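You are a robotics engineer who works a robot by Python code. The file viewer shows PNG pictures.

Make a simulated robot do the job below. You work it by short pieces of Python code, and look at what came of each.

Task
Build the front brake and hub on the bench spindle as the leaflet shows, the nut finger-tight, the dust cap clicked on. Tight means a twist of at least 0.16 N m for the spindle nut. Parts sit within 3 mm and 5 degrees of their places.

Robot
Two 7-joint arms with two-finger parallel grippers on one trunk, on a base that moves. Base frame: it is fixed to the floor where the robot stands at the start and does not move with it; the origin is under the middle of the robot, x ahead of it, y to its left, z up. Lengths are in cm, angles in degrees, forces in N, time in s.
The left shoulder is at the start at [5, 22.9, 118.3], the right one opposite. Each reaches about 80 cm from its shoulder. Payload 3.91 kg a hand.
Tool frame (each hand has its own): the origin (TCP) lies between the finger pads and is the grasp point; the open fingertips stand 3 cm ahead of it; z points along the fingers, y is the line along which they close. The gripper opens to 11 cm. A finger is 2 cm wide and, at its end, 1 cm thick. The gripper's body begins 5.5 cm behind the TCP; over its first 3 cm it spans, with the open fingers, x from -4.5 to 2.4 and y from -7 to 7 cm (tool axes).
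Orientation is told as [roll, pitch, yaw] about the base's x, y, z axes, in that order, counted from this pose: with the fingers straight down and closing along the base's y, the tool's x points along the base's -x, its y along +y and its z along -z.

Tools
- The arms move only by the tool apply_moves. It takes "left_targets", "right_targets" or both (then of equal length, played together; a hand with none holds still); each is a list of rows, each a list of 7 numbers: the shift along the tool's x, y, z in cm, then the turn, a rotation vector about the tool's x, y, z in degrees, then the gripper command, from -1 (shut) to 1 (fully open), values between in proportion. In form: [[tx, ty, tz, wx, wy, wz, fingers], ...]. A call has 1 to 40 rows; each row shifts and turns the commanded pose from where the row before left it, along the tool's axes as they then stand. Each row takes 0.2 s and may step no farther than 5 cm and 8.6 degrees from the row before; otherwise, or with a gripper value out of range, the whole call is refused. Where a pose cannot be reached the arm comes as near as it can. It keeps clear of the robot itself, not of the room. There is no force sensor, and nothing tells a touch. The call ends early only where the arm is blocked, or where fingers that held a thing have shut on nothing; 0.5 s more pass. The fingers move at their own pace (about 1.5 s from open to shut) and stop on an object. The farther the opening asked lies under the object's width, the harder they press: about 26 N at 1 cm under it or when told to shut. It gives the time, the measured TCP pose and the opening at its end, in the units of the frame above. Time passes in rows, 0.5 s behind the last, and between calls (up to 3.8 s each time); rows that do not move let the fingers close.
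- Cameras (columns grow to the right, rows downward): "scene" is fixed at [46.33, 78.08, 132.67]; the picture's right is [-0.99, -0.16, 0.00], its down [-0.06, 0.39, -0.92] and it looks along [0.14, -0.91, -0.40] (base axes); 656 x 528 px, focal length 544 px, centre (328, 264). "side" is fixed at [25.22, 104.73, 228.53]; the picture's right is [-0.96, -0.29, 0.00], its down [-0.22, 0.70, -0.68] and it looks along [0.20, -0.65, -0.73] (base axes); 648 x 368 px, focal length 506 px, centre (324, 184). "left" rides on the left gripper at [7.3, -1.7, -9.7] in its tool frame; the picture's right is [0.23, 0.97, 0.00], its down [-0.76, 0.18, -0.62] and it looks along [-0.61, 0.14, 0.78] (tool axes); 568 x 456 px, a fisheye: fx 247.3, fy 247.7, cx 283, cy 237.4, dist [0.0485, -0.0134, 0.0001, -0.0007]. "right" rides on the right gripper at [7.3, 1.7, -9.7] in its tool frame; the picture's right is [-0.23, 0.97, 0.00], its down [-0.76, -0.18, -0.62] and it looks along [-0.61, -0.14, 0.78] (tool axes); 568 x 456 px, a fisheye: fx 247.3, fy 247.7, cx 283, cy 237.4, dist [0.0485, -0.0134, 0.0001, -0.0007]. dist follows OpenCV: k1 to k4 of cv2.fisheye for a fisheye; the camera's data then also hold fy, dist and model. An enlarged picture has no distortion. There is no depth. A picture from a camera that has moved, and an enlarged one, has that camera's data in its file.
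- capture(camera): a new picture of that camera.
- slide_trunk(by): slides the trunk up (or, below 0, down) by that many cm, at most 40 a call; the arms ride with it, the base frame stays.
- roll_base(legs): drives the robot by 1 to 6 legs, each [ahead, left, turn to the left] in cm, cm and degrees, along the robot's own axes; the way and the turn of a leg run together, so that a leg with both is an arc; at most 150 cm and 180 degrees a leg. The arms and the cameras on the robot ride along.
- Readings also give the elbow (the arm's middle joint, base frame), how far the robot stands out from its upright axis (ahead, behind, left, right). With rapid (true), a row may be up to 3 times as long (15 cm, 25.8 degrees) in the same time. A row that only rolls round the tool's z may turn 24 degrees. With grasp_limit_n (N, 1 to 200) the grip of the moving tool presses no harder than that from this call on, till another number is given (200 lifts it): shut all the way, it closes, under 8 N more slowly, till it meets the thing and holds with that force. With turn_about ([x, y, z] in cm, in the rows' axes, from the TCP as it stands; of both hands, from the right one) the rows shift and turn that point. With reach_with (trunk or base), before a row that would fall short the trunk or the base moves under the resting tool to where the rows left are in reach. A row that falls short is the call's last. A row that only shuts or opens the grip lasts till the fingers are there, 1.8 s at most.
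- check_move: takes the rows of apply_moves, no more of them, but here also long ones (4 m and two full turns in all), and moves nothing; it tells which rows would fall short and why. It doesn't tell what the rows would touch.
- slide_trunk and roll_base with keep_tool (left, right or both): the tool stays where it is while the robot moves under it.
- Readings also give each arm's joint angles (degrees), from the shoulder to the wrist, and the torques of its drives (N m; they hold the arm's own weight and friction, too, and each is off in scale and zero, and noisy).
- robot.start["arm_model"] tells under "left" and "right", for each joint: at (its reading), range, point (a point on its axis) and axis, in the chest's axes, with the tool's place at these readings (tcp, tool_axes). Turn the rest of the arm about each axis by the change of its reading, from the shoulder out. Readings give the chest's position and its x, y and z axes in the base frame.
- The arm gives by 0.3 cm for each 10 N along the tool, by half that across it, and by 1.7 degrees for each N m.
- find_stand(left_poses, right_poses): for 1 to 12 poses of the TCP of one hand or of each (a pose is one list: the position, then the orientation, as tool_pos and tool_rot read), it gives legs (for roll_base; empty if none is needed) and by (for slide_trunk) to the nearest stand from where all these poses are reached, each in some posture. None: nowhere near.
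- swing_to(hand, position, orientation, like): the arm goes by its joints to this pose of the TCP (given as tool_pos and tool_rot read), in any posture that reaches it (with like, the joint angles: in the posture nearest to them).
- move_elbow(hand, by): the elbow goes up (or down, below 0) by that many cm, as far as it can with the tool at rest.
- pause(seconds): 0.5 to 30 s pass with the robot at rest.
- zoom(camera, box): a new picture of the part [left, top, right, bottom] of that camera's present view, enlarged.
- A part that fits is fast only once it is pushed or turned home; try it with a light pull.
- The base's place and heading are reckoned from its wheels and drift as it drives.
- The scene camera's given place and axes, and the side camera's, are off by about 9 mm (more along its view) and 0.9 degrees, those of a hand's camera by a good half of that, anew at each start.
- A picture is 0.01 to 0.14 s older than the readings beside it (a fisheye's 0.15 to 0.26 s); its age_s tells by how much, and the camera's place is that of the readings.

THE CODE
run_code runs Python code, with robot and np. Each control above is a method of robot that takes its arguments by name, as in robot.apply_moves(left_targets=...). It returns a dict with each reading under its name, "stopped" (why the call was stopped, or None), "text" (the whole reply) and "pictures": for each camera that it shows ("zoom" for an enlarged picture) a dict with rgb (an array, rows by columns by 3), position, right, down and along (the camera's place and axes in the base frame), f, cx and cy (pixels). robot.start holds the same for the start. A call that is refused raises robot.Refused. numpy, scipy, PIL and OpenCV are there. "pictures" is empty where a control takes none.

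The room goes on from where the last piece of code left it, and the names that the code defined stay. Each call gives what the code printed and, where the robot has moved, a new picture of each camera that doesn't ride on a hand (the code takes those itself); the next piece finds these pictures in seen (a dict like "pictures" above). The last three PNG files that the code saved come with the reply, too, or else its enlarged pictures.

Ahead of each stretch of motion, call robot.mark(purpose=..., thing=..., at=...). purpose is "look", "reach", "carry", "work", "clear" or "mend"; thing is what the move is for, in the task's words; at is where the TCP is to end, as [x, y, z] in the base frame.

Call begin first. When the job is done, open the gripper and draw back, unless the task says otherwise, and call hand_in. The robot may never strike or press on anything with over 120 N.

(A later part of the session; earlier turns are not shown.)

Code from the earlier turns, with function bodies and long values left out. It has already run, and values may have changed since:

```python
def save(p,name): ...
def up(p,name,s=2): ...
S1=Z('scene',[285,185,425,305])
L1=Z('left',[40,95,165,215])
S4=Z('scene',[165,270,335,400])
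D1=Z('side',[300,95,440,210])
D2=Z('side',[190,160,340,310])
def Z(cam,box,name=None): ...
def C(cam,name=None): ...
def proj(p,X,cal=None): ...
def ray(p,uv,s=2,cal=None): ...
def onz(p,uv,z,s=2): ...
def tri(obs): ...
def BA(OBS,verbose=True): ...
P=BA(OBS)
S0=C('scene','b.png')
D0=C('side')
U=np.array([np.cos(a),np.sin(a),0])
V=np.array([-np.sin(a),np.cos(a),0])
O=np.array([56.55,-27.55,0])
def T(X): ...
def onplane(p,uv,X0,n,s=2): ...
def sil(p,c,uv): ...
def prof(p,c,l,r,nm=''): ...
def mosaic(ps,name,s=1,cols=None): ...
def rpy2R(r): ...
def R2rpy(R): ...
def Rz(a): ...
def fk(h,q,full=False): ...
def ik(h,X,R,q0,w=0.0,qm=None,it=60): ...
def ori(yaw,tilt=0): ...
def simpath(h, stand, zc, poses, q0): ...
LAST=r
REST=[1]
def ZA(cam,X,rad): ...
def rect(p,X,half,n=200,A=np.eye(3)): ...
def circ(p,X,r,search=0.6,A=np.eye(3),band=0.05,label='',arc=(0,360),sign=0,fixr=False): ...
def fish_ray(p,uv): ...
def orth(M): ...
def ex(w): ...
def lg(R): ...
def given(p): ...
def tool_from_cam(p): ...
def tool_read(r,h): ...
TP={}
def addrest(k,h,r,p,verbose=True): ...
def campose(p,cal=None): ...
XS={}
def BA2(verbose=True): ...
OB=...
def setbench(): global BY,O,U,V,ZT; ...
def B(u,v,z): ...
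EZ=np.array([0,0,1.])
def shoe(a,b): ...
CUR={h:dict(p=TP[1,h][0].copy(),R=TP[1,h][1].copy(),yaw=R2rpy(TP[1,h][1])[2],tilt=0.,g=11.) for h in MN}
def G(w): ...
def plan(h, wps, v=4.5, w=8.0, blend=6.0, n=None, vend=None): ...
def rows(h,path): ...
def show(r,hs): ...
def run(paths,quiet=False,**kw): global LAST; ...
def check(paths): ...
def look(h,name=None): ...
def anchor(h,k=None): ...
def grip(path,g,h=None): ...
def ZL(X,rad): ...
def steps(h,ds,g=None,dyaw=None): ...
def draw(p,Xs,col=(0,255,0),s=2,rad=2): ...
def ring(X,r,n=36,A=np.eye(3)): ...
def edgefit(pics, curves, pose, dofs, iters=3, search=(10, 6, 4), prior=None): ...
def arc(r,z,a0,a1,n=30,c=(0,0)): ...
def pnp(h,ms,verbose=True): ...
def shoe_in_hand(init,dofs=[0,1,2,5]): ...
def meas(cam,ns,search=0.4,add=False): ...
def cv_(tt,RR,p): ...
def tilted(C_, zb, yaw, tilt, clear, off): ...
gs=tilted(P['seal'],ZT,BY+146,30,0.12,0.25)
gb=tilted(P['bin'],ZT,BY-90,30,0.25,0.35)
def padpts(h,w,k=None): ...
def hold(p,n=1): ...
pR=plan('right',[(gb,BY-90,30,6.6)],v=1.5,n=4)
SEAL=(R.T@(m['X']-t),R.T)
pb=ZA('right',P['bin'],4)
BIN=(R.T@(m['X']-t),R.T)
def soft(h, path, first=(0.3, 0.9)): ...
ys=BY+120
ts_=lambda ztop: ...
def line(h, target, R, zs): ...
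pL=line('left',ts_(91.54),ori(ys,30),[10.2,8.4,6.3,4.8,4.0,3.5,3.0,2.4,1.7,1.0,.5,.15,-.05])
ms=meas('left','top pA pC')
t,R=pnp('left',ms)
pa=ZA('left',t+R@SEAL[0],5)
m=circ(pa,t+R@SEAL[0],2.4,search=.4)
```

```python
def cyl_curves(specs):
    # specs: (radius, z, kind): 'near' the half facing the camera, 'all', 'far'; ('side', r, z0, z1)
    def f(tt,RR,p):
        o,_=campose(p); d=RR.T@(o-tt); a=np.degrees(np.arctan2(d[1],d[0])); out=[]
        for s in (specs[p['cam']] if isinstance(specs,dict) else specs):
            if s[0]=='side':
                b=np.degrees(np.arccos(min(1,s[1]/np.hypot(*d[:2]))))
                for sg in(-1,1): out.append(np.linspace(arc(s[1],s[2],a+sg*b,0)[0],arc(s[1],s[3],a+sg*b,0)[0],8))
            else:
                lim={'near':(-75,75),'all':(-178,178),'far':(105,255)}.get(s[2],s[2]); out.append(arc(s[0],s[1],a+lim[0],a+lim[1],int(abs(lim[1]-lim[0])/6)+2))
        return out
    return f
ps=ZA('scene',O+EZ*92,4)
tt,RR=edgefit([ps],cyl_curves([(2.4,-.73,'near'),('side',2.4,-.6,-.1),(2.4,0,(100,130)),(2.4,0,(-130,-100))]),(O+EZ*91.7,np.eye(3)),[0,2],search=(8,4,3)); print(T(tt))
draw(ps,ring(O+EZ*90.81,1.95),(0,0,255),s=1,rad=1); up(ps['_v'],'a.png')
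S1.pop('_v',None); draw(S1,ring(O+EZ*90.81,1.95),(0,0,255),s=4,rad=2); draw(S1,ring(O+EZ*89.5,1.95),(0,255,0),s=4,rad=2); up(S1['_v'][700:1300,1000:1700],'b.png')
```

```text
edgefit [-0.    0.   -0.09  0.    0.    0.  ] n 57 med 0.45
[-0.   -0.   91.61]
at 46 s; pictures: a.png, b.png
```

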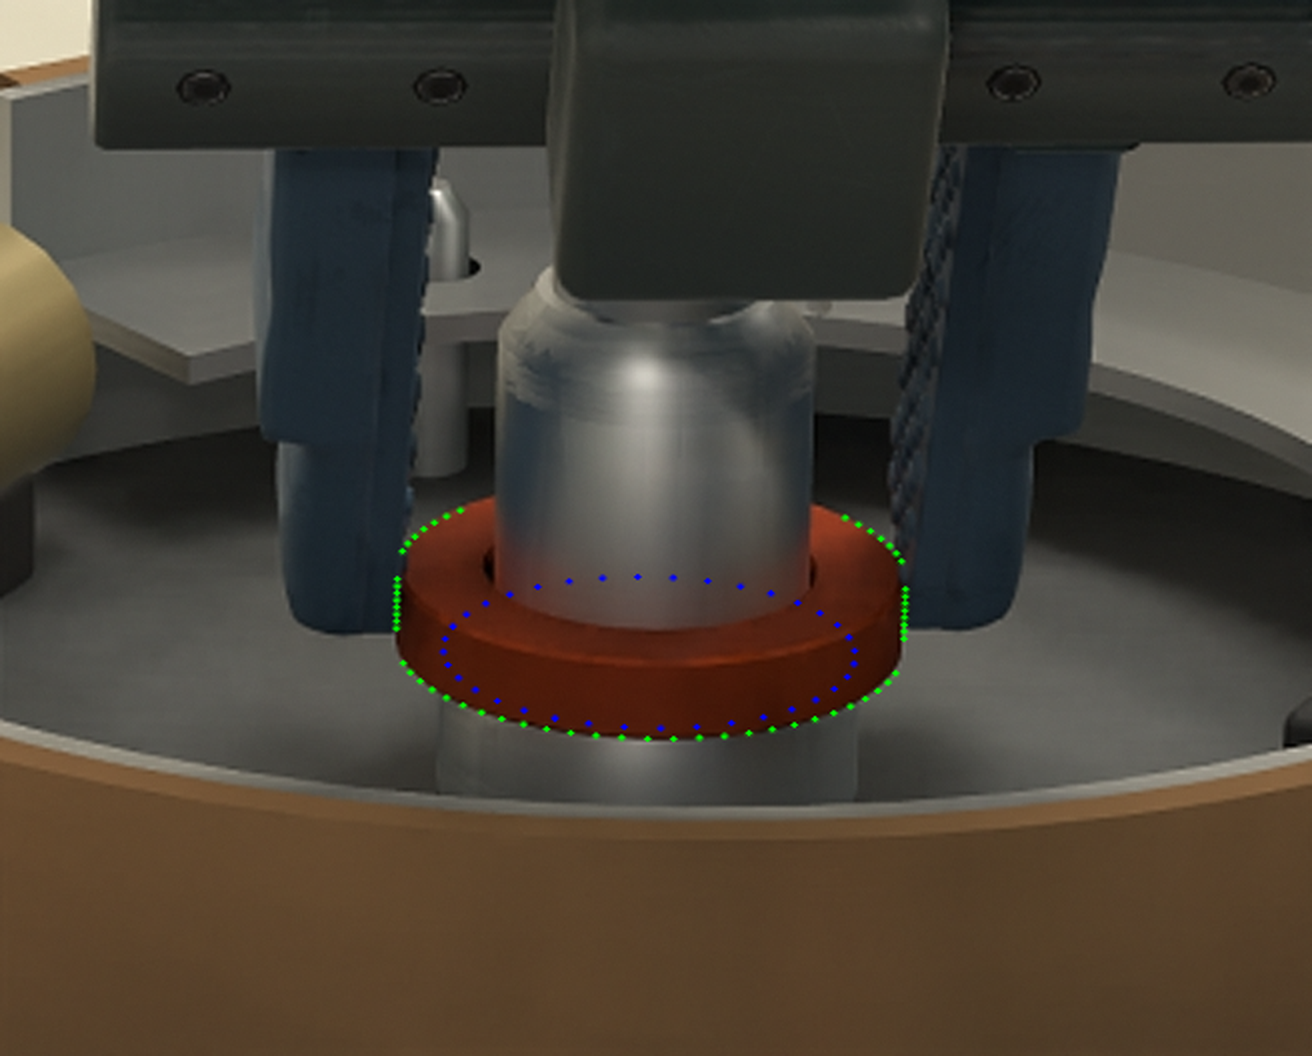

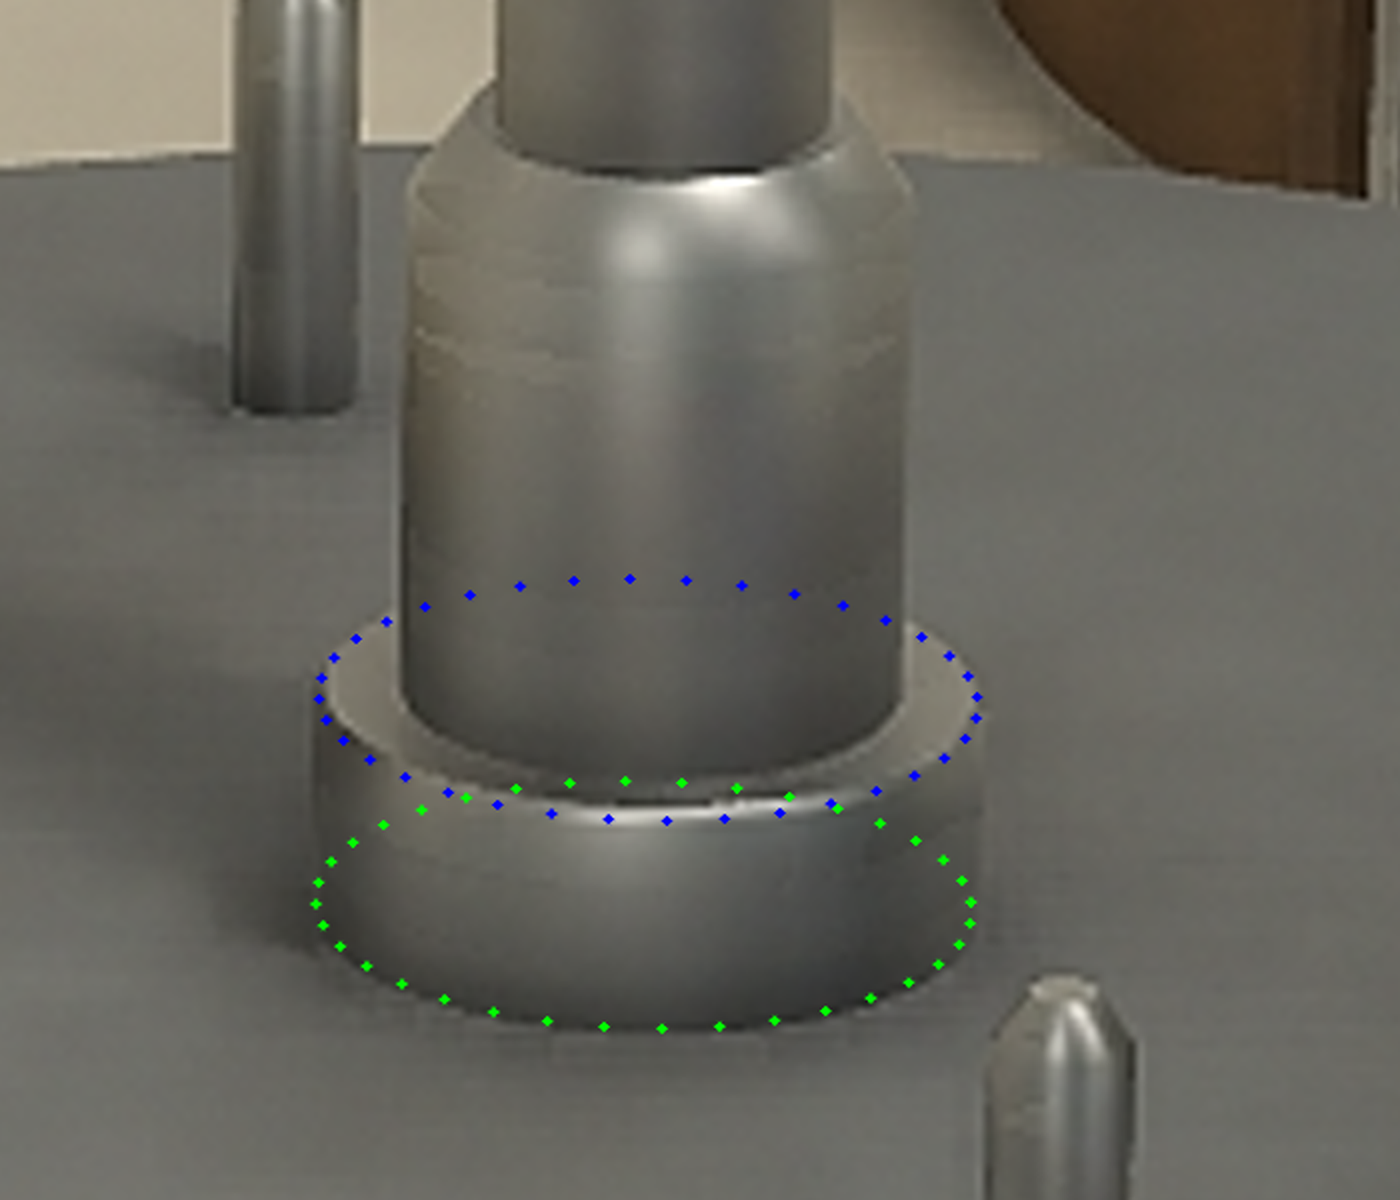

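```python
def settle(hs=()):
    global LAST
    LAST=robot.pause(seconds=0.5); REST[0]+=1; show(LAST,hs)
settle(['left']); look('left')
ms=meas('left','top pA pB pC'); t,R=pnp('left',ms); print(T(t+R@SEAL[0]))
```

```text
t 46.7 stopped None chest [26.17, -6.94, 118.1]
left bench [-0.55  0.84 94.1 ] d [-0.06  0.08  0.17] drot [-0.16 -0.21 -0.05] grip 4.67 
  q [105.6, 19.6, -120.7, 125.6, -125.9, 47.4, 73.9] tau [11.11, 1.37, 3.84, 0.88, 0.03, 0.25, 0.0] elbow [  3.53  34.21 125.37]
left cam-derived d [-0.07  0.06  0.11] [-0.14 -0.2  -0.1 ]
left top [-0.05  0.    0.  ] 0.599
left pA [-0.06 -0.01  0.  ] 0.191
left pB [-0.05 -0.01  0.  ] 0.191
left pC [-0.07 -0.    0.  ] 0.19
pnp [ 0.05  0.   -0.01  0.02 -0.01  0.03] res [ 0.25 -0.1  -0.14  0.24 -0.15  0.16 -0.03 -0.34] | true-cmd [-0.01  0.07  0.14] [-0.13 -0.22 -0.04]
[-0.02  0.06 91.63]
at 47 s; pictures: scene, side, 247_zoom.png, 248_zoom.png, 249_zoom.png
```

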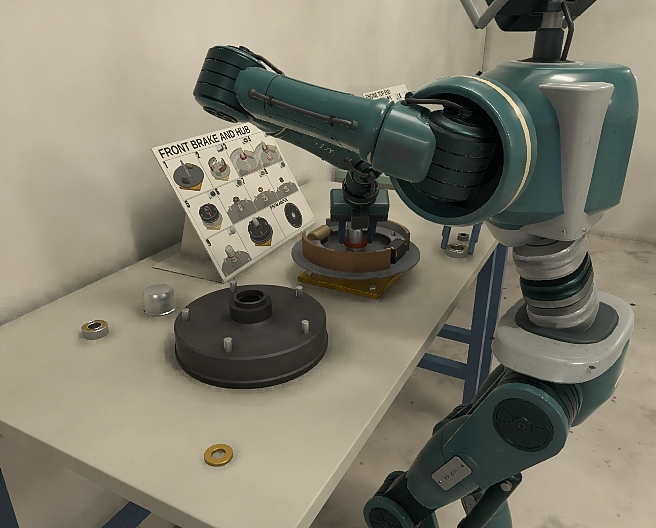

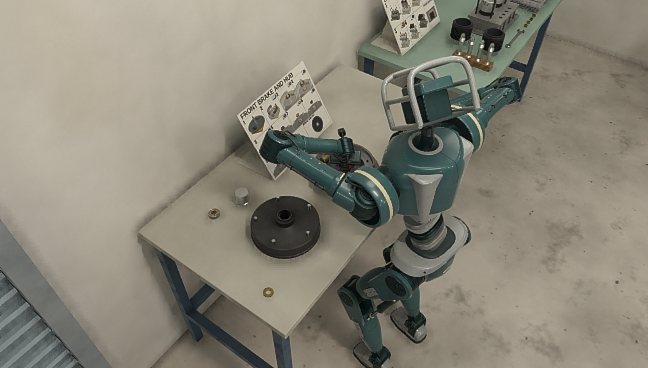

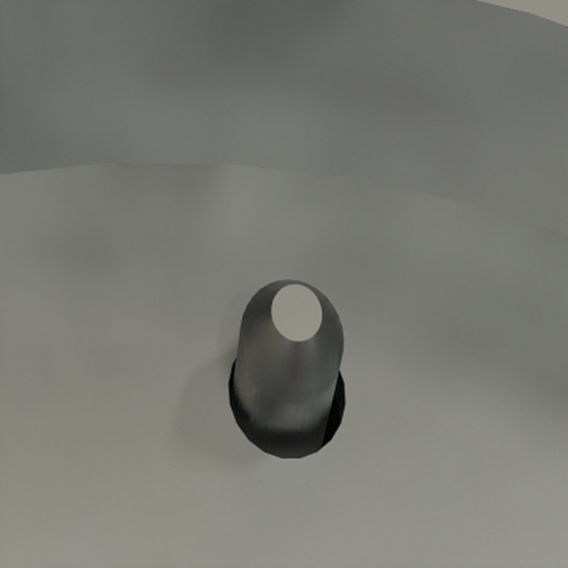

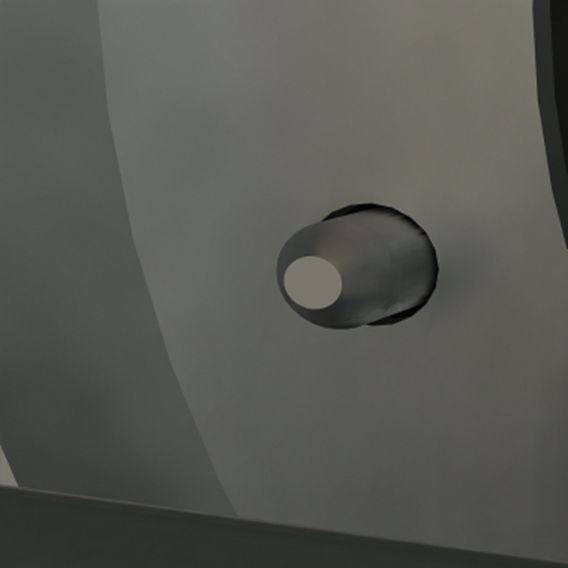

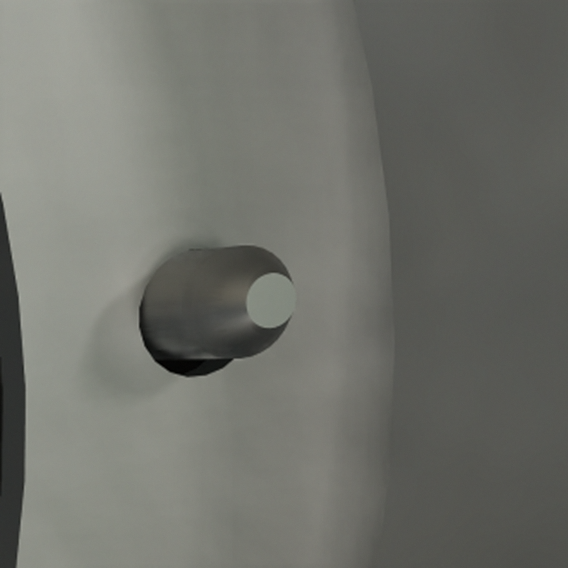

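```python
OB.extend((x['n'],x['p'],x['uv'],3.0) for x in ms)
c1=tri([(S1,(314,322)),(L1,(247,822)),(D1,(405,173))]); c2=tri([(S4,(456,120)),(D2,(696,98))]); c3=tri([(S0,(304,298)),(D0,(474,230))])
ex_=(c1-c2)/np.linalg.norm(c1-c2); ey=c3-c2; ey-=ex_*(ey@ex_); H=np.linalg.norm(ey); ey/=H; A=np.array([ex_,ey,np.cross(ex_,ey)]).T; print(np.linalg.norm(c1-c2),H)
pl_=Z('scene',[225,185,320,260])
i1=rect(pl_,c2+ex_*18+ey*5.5,6,700,A); i2=rect(pl_,c2+ex_*32.5+ey*5.5,6,700,A)
mosaic([i1,i2],'a.png')
dc=np.mean([P['s%d'%i] for i in range(1,6)],0); print(T(dc),[round(np.degrees(np.arctan2(*(T(P['s%d'%i])-T(dc))[1::-1])),1) for i in range(1,6)])
```

```text
41.20521281258852 30.009404121606313
[ 2.96 33.34 91.21] [np.float64(-37.2), np.float64(-109.1), np.float64(178.8), np.float64(106.8), np.float64(34.9)]
at 47 s; pictures: a.png
```

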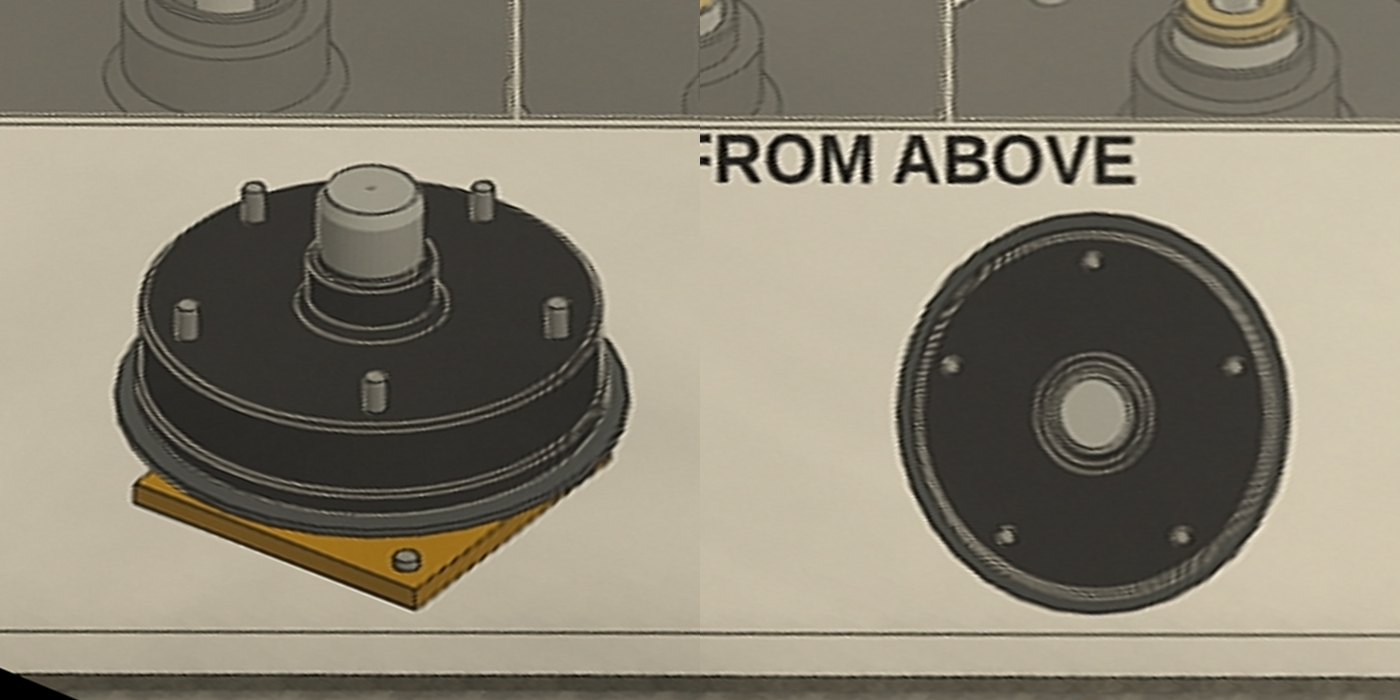

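```python
robot.mark(purpose='clear',thing='seal',at=CUR['left']['p'].tolist())
run({'left':grip([],6.5,'left')},quiet=True)
CUR['left']['p']=CUR['left']['p']+[-0.02,0.04,0.03]; CUR['left']['R']=ex([0,-0.15,0])@CUR['left']['R']
p0=CUR['left']['p']; zt=CUR['left']['R'][:,2]; dcx=dc*[1,1,0]; yd=BY+150
pL=plan('left',[(p0-zt*11,None,None,6.5),(dcx+EZ*104,yd,0,9),(dcx+EZ*98,yd,0,9)],blend=5,v=4)
yb=BY-105; tb_=lambda ztop: O+EZ*ztop-ori(yb,30)@BIN[0]
pR=soft('right',plan('right',[(CUR['right']['p']+EZ*12,None,30,0),(tb_(107)-V*2-U*1.5,yb),(tb_(103.3),yb)],v=3.5,blend=5))
pR=[dict(CUR['right'])]*2+pR
for a_,b_ in zip(hold(pL,5),pR): print(T(a_['p']),T(b_['p']))
check({'left':pL,'right':pR})
```

```text
[-0.81  1.35 95.03] [-16.37 -22.    87.52]
[-1.51  2.55 97.44] [-16.37 -22.    87.52]
[ -2.42   4.39 100.72] [-16.37 -22.    87.84]
[ -2.65   7.43 103.01] [-16.37 -22.    88.59]
[ -2.01  11.17 103.59] [-16.37 -22.    90.99]
[ -1.17  14.95 103.66] [-16.37 -22.    94.32]
[ -0.32  18.73 103.73] [-16.03 -21.56  97.58]
[  0.53  22.51 103.8 ] [-14.81 -19.96 100.19]
[  1.38  26.29 103.87] [-13.01 -17.61 101.68]
[  2.23  30.06 103.84] [-11.13 -15.14 102.89]
[  2.92  33.17 102.01] [ -9.24 -12.68 104.1 ]
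[ 2.96 33.34 99.24] [ -7.35 -10.21 105.31]
[ 2.96 33.34 98.  ] [ -5.47  -7.75 106.52]
[ 2.96 33.34 98.  ] [ -3.57  -5.26 107.65]
[ 2.96 33.34 98.  ] [ -1.58  -2.66 107.8 ]
[ 2.96 33.34 98.  ] [ -0.61  -1.37 106.09]
[ 2.96 33.34 98.  ] [ -0.25  -0.89 105.2 ]
17 every row is in reach
at 48 s; pictures: scene, side
```

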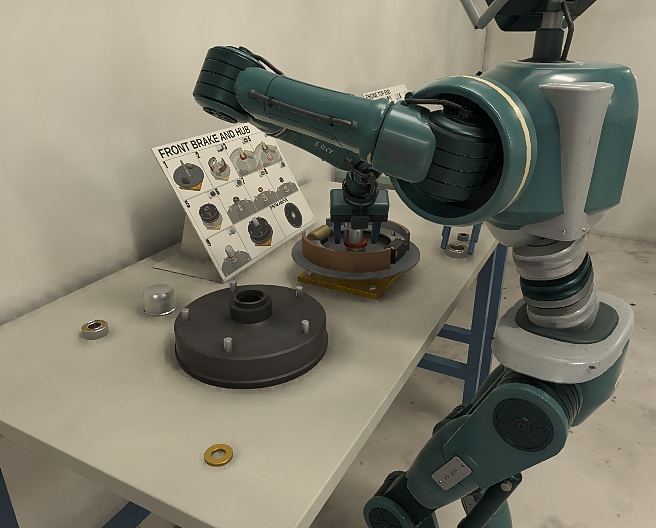

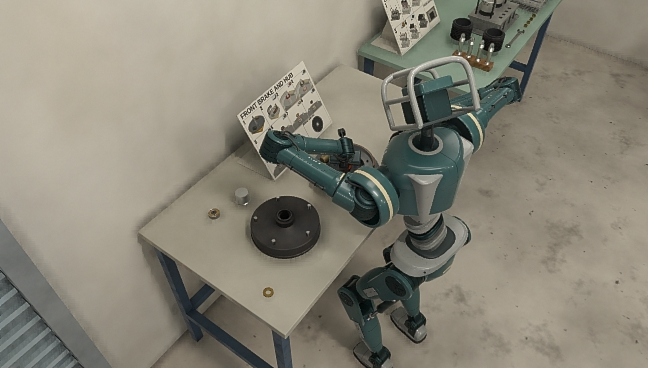

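```python
robot.mark(purpose='carry',thing='inner bearing',at=tb_(93.05).tolist())
r=run({'left':pL,'right':pR},quiet=True); settle(['left','right'])
look('right','a.png'); look('left','c.png'); LREST=REST[0]
ms=meas('right','top pB pD'); t,R=pnp('right',ms)
pa=ZA('right',t+R@BIN[0],4); m=circ(pa,t+R@BIN[0],1.73,search=.4); print(T(m['X']),m['r'],R.T@(m['X']-t))
mosaic([pa,ZA('scene',O+EZ*97,9)]+[x['vis'] for x in ms+[m]][:2],'b.png',1,2)
```

```text
t 51.9 stopped None chest [26.18, -6.93, 118.15]
left bench [ 2.86 33.37 97.78] d [-0.08  0.06 -0.22] drot [-0.01 -0.14 -0.25] grip 8.96 
  q [116.5, 77.4, -121.8, 129.5, -89.4, 81.9, 31.6] tau [7.67, -4.49, 5.31, -0.05, -0.03, -0.01, 0.04] elbow [-12.88  58.6  121.1 ]
right bench [ -0.4   -0.81 105.25] d [-0.11  0.13  0.05] drot [0.01 0.2  0.35] grip 5.15 
  q [95.3, 41.2, -88.6, 121.7, -80.6, 62.4, -6.7] tau [10.93, 1.31, 7.26, 0.62, -0.01, -0.79, -0.03] elbow [-15.47 -37.5  120.39]
right cam-derived d [-0.18  0.14  0.06] [-0.06  0.24  0.32]
left cam-derived d [-0.09  0.08 -0.19] [-0.05 -0.08 -0.1 ]
right top [-0.01  0.    0.  ] 0.601
right pB [0.   0.01 0.  ] 0.192
right pD [-0.03  0.03  0.  ] 0.192
pnp [ 0.01 -0.   -0.05 -0.01 -0.01  0.  ] res [-0.13  0.09 -0.32 -0.07  0.62 -0.1 ] | true-cmd [-0.14  0.13  0.  ] [-0.03  0.21  0.33]
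[ -0.18   0.08 103.3 ] 1.7217513663488657 [-0.15  0.01  2.11]
at 52 s; pictures: scene, side, a.png, c.png, b.png
```

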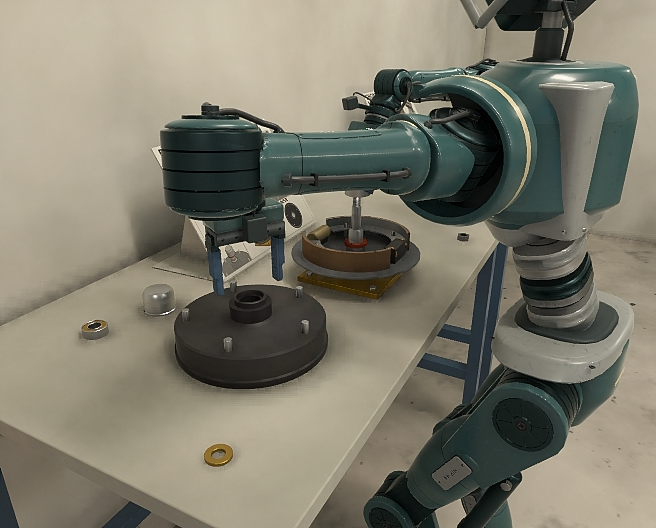

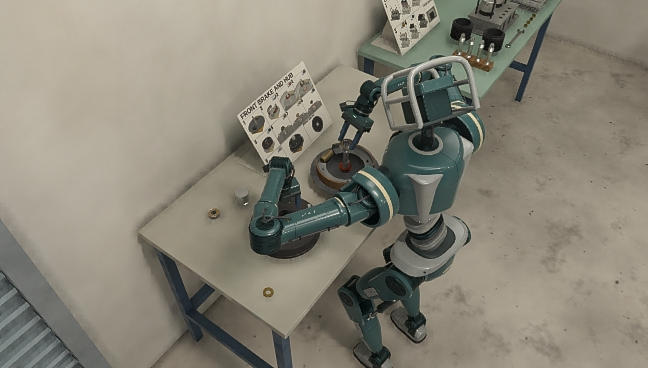

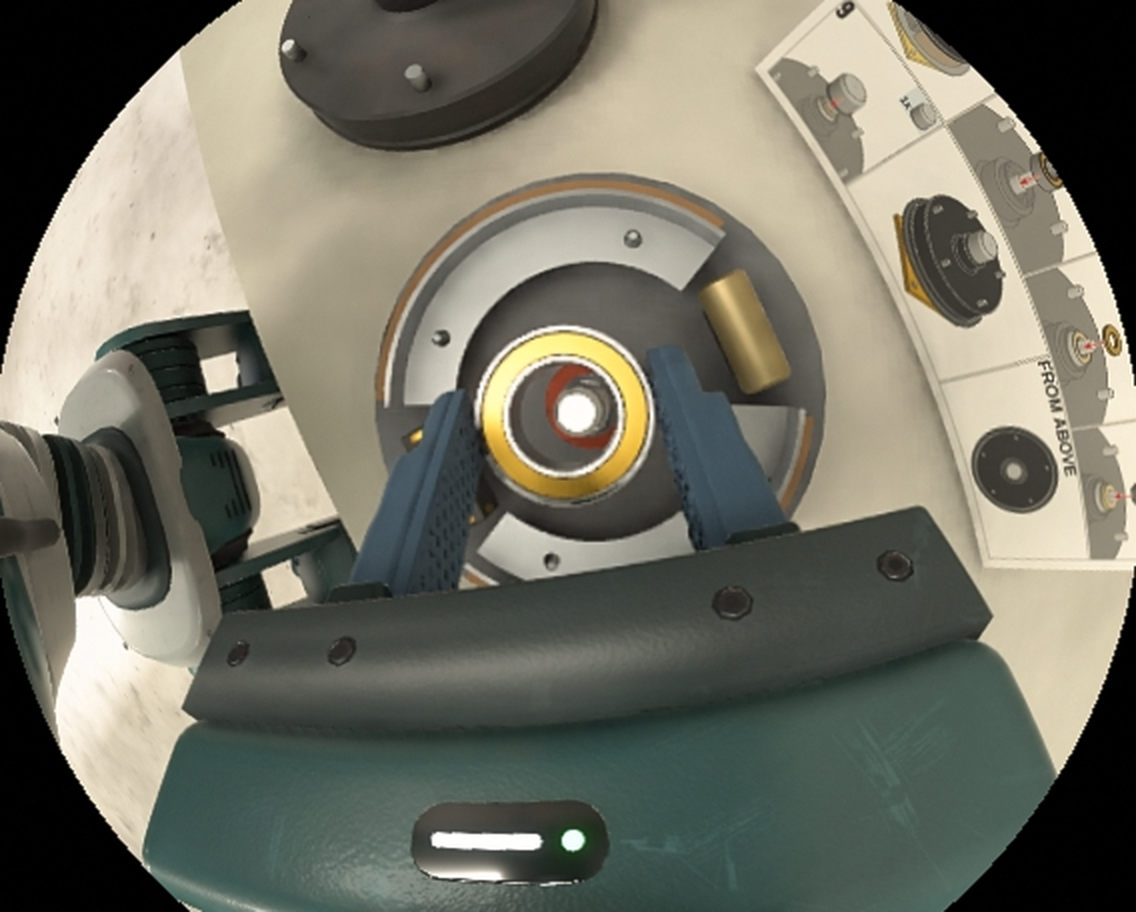

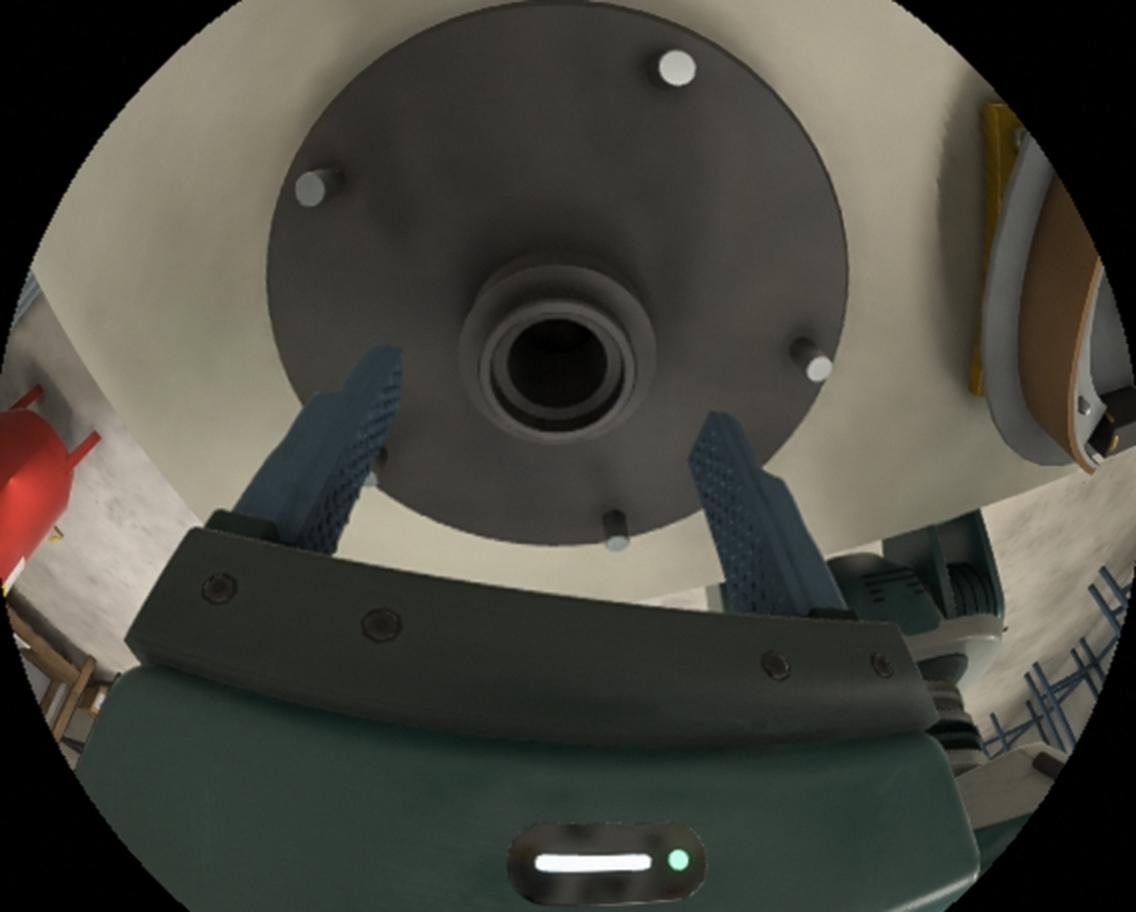

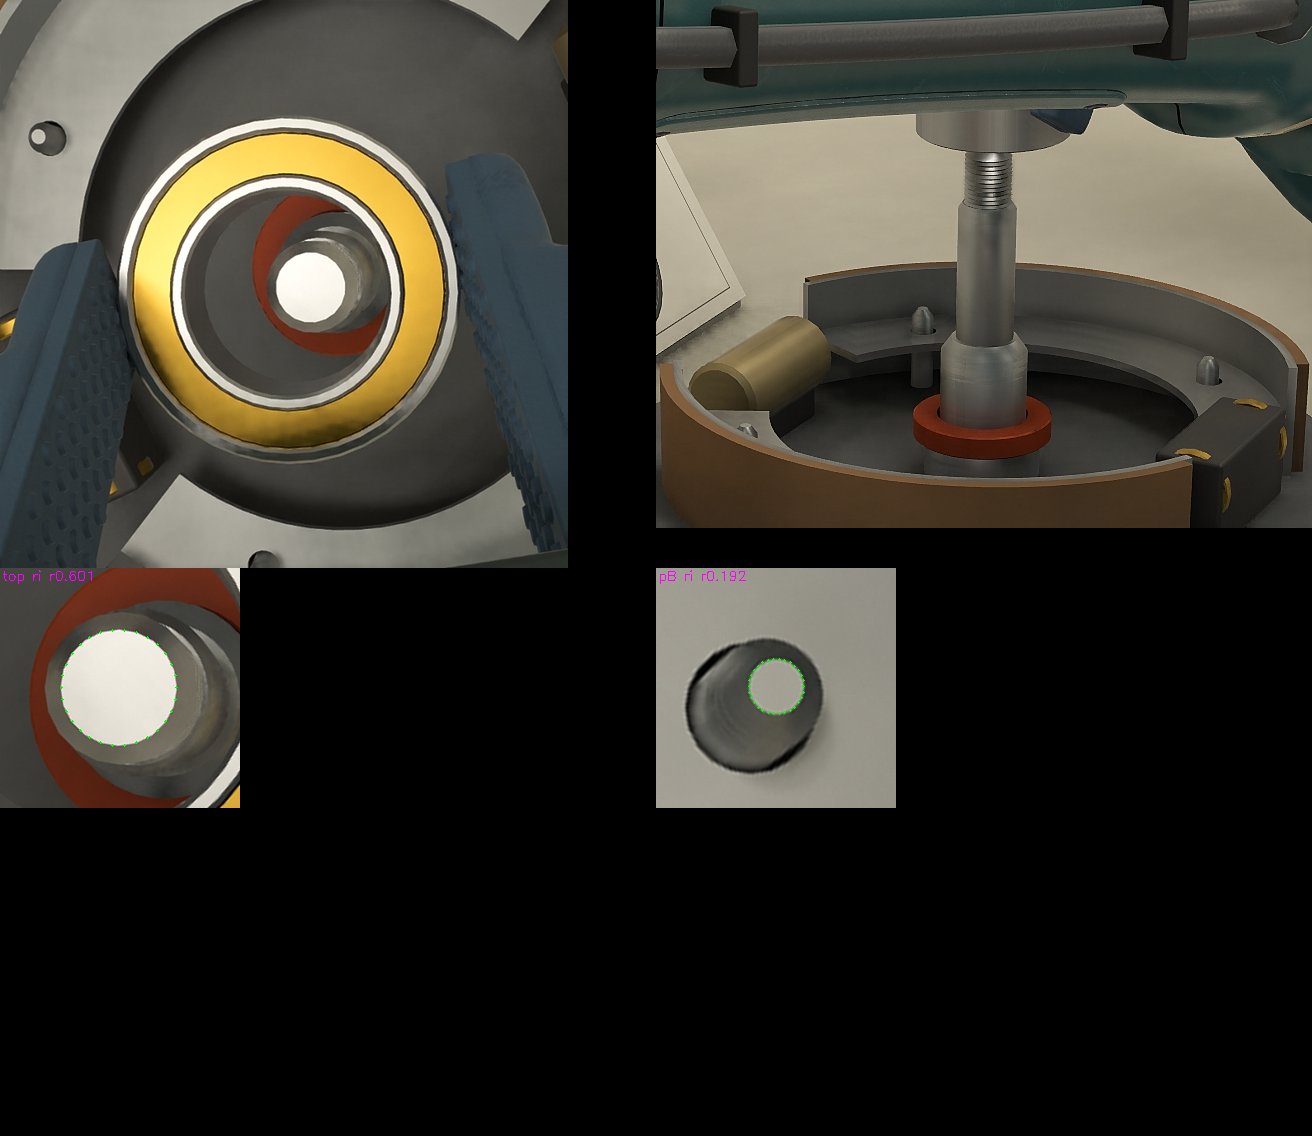

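```python
OB.extend((x['n'],x['p'],x['uv'],3.0) for x in ms)
ml=meas('left','s1 s2 s3 s5',add=True); pnp('left',ml); KL=REST[0]
def anchor(h,k=None,w=1.0):
    t,R=TP[REST[0] if k is None else k,h]; c=CUR[h]; c['p']=c['p']+w*(t-c['p']); c['R']=ex(w*lg(R@c['R'].T))@c['R']
anchor('right',w=0.75); anchor('left',w=0.7)
zb=91.61+P['bin'][2]-ZT
pR=line('right',tb_(zb),ori(yb,30),[9.4,7.6,5.6,4.1,3.3,2.8,2.4,1.9,1.4,.9,.45,.1,-.08])
robot.mark(purpose='carry',thing='inner bearing',at=tb_(zb).tolist())
r=run({'right':pR},quiet=True); settle(['right']); look('right')
ms=meas('right','top pB pD'); t,R=pnp('right',ms)
pa=ZA('right',t+R@BIN[0],5); m=circ(pa,t+R@BIN[0],2.34,search=.3); print(T(m['X']),m['r'],R.T@(m['X']-t),zb)
ps=ZA('scene',O+EZ*93,5); draw(ps,ring(O+EZ*zb,2.6),s=1,rad=1)
mosaic([pa,ps['_v']],'b.png')
```

```text
left s1 [-0.03 -0.05  0.  ] 0.531
left s2 [-0.04 -0.04  0.  ] 0.531
left s3 [-0.01 -0.04  0.  ] 0.531
left s5 [ 0.   -0.06  0.  ] 0.545
pnp [ 0.01  0.04 -0.01  0.01 -0.    0.07] res [ 0.02 -0.47  0.09 -0.72 -0.45  0.36  0.14  0.98] | true-cmd [-0.07  0.11 -0.21] [-0.02 -0.11 -0.11]
t 55.1 stopped None chest [26.19, -7.11, 118.06]
right bench [-0.19 -0.96 95.18] d [ 0.04 -0.08  0.27] drot [ 0.21 -0.04 -0.  ] grip 5.15 
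  q [84.6, 40.8, -97.2, 120.3, -95.2, 52.9, -7.4] tau [10.13, 1.98, 6.34, 0.7, -0.73, -0.64, -0.06] elbow [-14.89 -37.19 115.39]
right cam-derived d [-0.08 -0.02  0.25] [0.27 0.02 0.06]
right top [-0.09 -0.04  0.  ] 0.608
right pB [-0.03 -0.01  0.  ] 0.193
right pD [-0.1   0.02  0.  ] 0.192
pnp [ 0.06  0.04 -0.09 -0.02 -0.02 -0.  ] res [-0.23  0.11 -0.26 -0.08  0.51 -0.21] | true-cmd [ 0.04 -0.01  0.17] [ 0.22 -0.03  0.02]
[ 0.04  0.01 93.18] 2.3486550484554436 [-0.15  0.01  2.11] 93.08594517371527
at 55 s; pictures: scene, side, b.png
```

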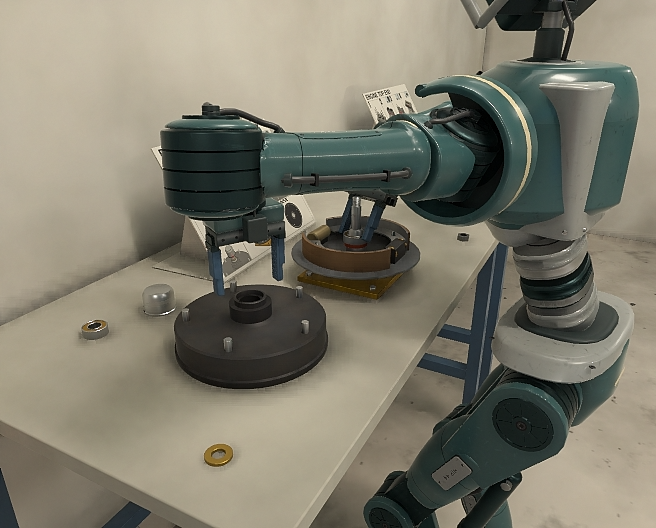

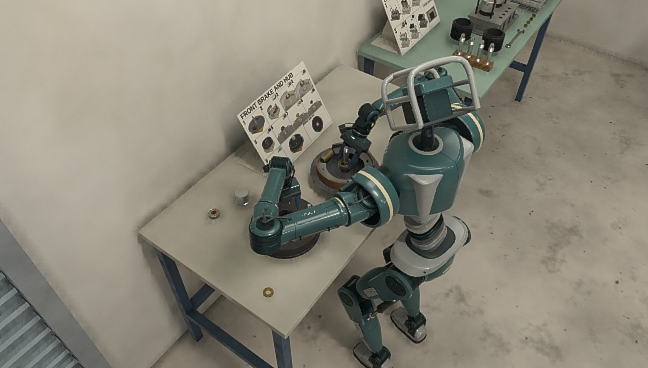

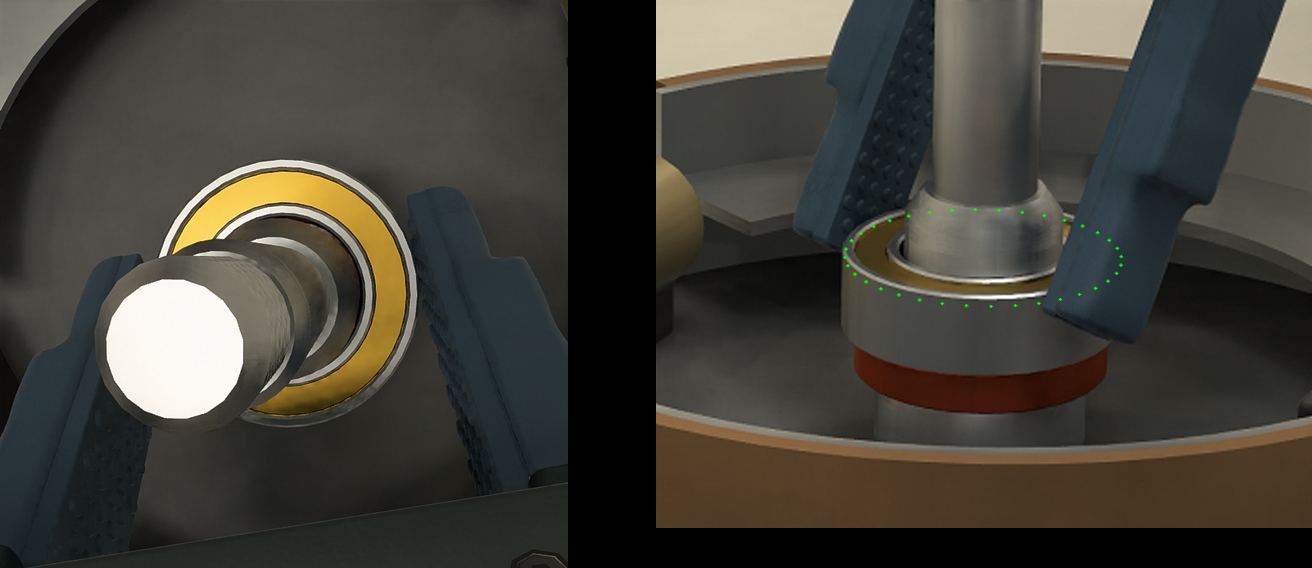

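```python
OB.extend((x['n'],x['p'],x['uv'],3.0) for x in ms)
BA2(False); setbench(); print(O,ZT,P['top'],XS['left'],XS['right'])
dc=np.mean([P['s%d'%i] for i in range(1,6)],0); dcx=dc*[1,1,0]
for nm,l,r in [('nose top',(529,240),(783,228)),('nose bot',(532,275),(784,268)),('bore',(547,232),(763,222)),('bore2',(575,265),(740,255)),('hub top',(493,290),(824,265)),('hub bot',(502,380),(827,358)),('drum top',(69,470),(1245,390))]: prof(S4,dc,l,r,nm)
robot.mark(purpose='clear',thing='inner bearing',at=B(-8,-28,103).tolist())
run({'right':grip(steps('right',[-EZ*.08]),7.0)},quiet=True)
p0=CUR['right']['p']; zt=CUR['right']['R'][:,2]
pR=plan('right',[(p0-zt*10.5,None,None,7),(B(-8,-28,103),BY-95,30,5)],blend=5,v=4)
gd=dcx+EZ*93.15
pL=plan('left',[(gd,yd,0,8.5)],n=len(pR)-2)
robot.mark(purpose='reach',thing='drum',at=gd.tolist())
run({'right':pR,'left':pL},quiet=True); run({'left':grip([],0,'left')},quiet=True); settle(['left','right'])
look('right','a.png'); look('left','b.png')
ml=meas('left','s1 s2 s3 s5')
mosaic([ZA('scene',O+EZ*93,6),ZA('scene',dc,7)],'c.png')
```

```text
[ 57.4  -27.42   0.  ] 84.14456424787798 [ 57.41 -27.42 101.17] [ 0.1  -0.11  0.12 -0.25  0.79  0.38] [ 0.01  0.08  0.07 -0.67  0.44  0.26]
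nose top dia 5.20 off -0.01 z 92.96
nose bot dia 5.17 off -0.00 z 92.09
bore dia 4.42 off 0.00 z 93.11
bore2 dia 3.39 off 0.00 z 92.33
hub top dia 6.82 off -0.01 z 91.98
hub bot dia 6.76 off -0.01 z 89.82
drum top dia 24.33 off -0.01 z 89.35
t 60.0 stopped None chest [26.24, -7.13, 118.05]
left bench [ 2.97 33.22 93.21] d [-0.03 -0.11  0.06] drot [-0.01 -0.14  0.35] grip 6.7 
  q [109.9, 75.7, -124.3, 128.1, -95.6, 75.2, 33.3] tau [7.95, -3.41, 5.24, 0.94, 0.01, -0.05, 0.0] elbow [-11.9   58.35 120.2 ]
right bench [ -8.09 -27.93 102.9 ] d [-0.06  0.1  -0.1 ] drot [ 0.24 -0.2  -0.22] grip 5.03 
  q [87.9, 87.0, -85.5, 116.5, -61.1, 80.2, -68.4] tau [5.46, 1.36, 6.55, 1.24, 0.41, -0.35, -0.01] elbow [-38.2  -44.73 117.93]
right cam-derived d [-0.04  0.14 -0.08] [ 0.06 -0.13 -0.23]
left cam-derived d [ 0.11 -0.    0.24] [-0.08 -0.04  0.24]
left s1 [0.03 0.   0.  ] 0.526
left s2 [0.11 0.01 0.  ] 0.529
left s3 [-0.06  0.12  0.  ] 0.526
left s5 [ 0.01 -0.11  0.  ] 0.543
at 60 s; pictures: scene, side, a.png, b.png, c.png
```

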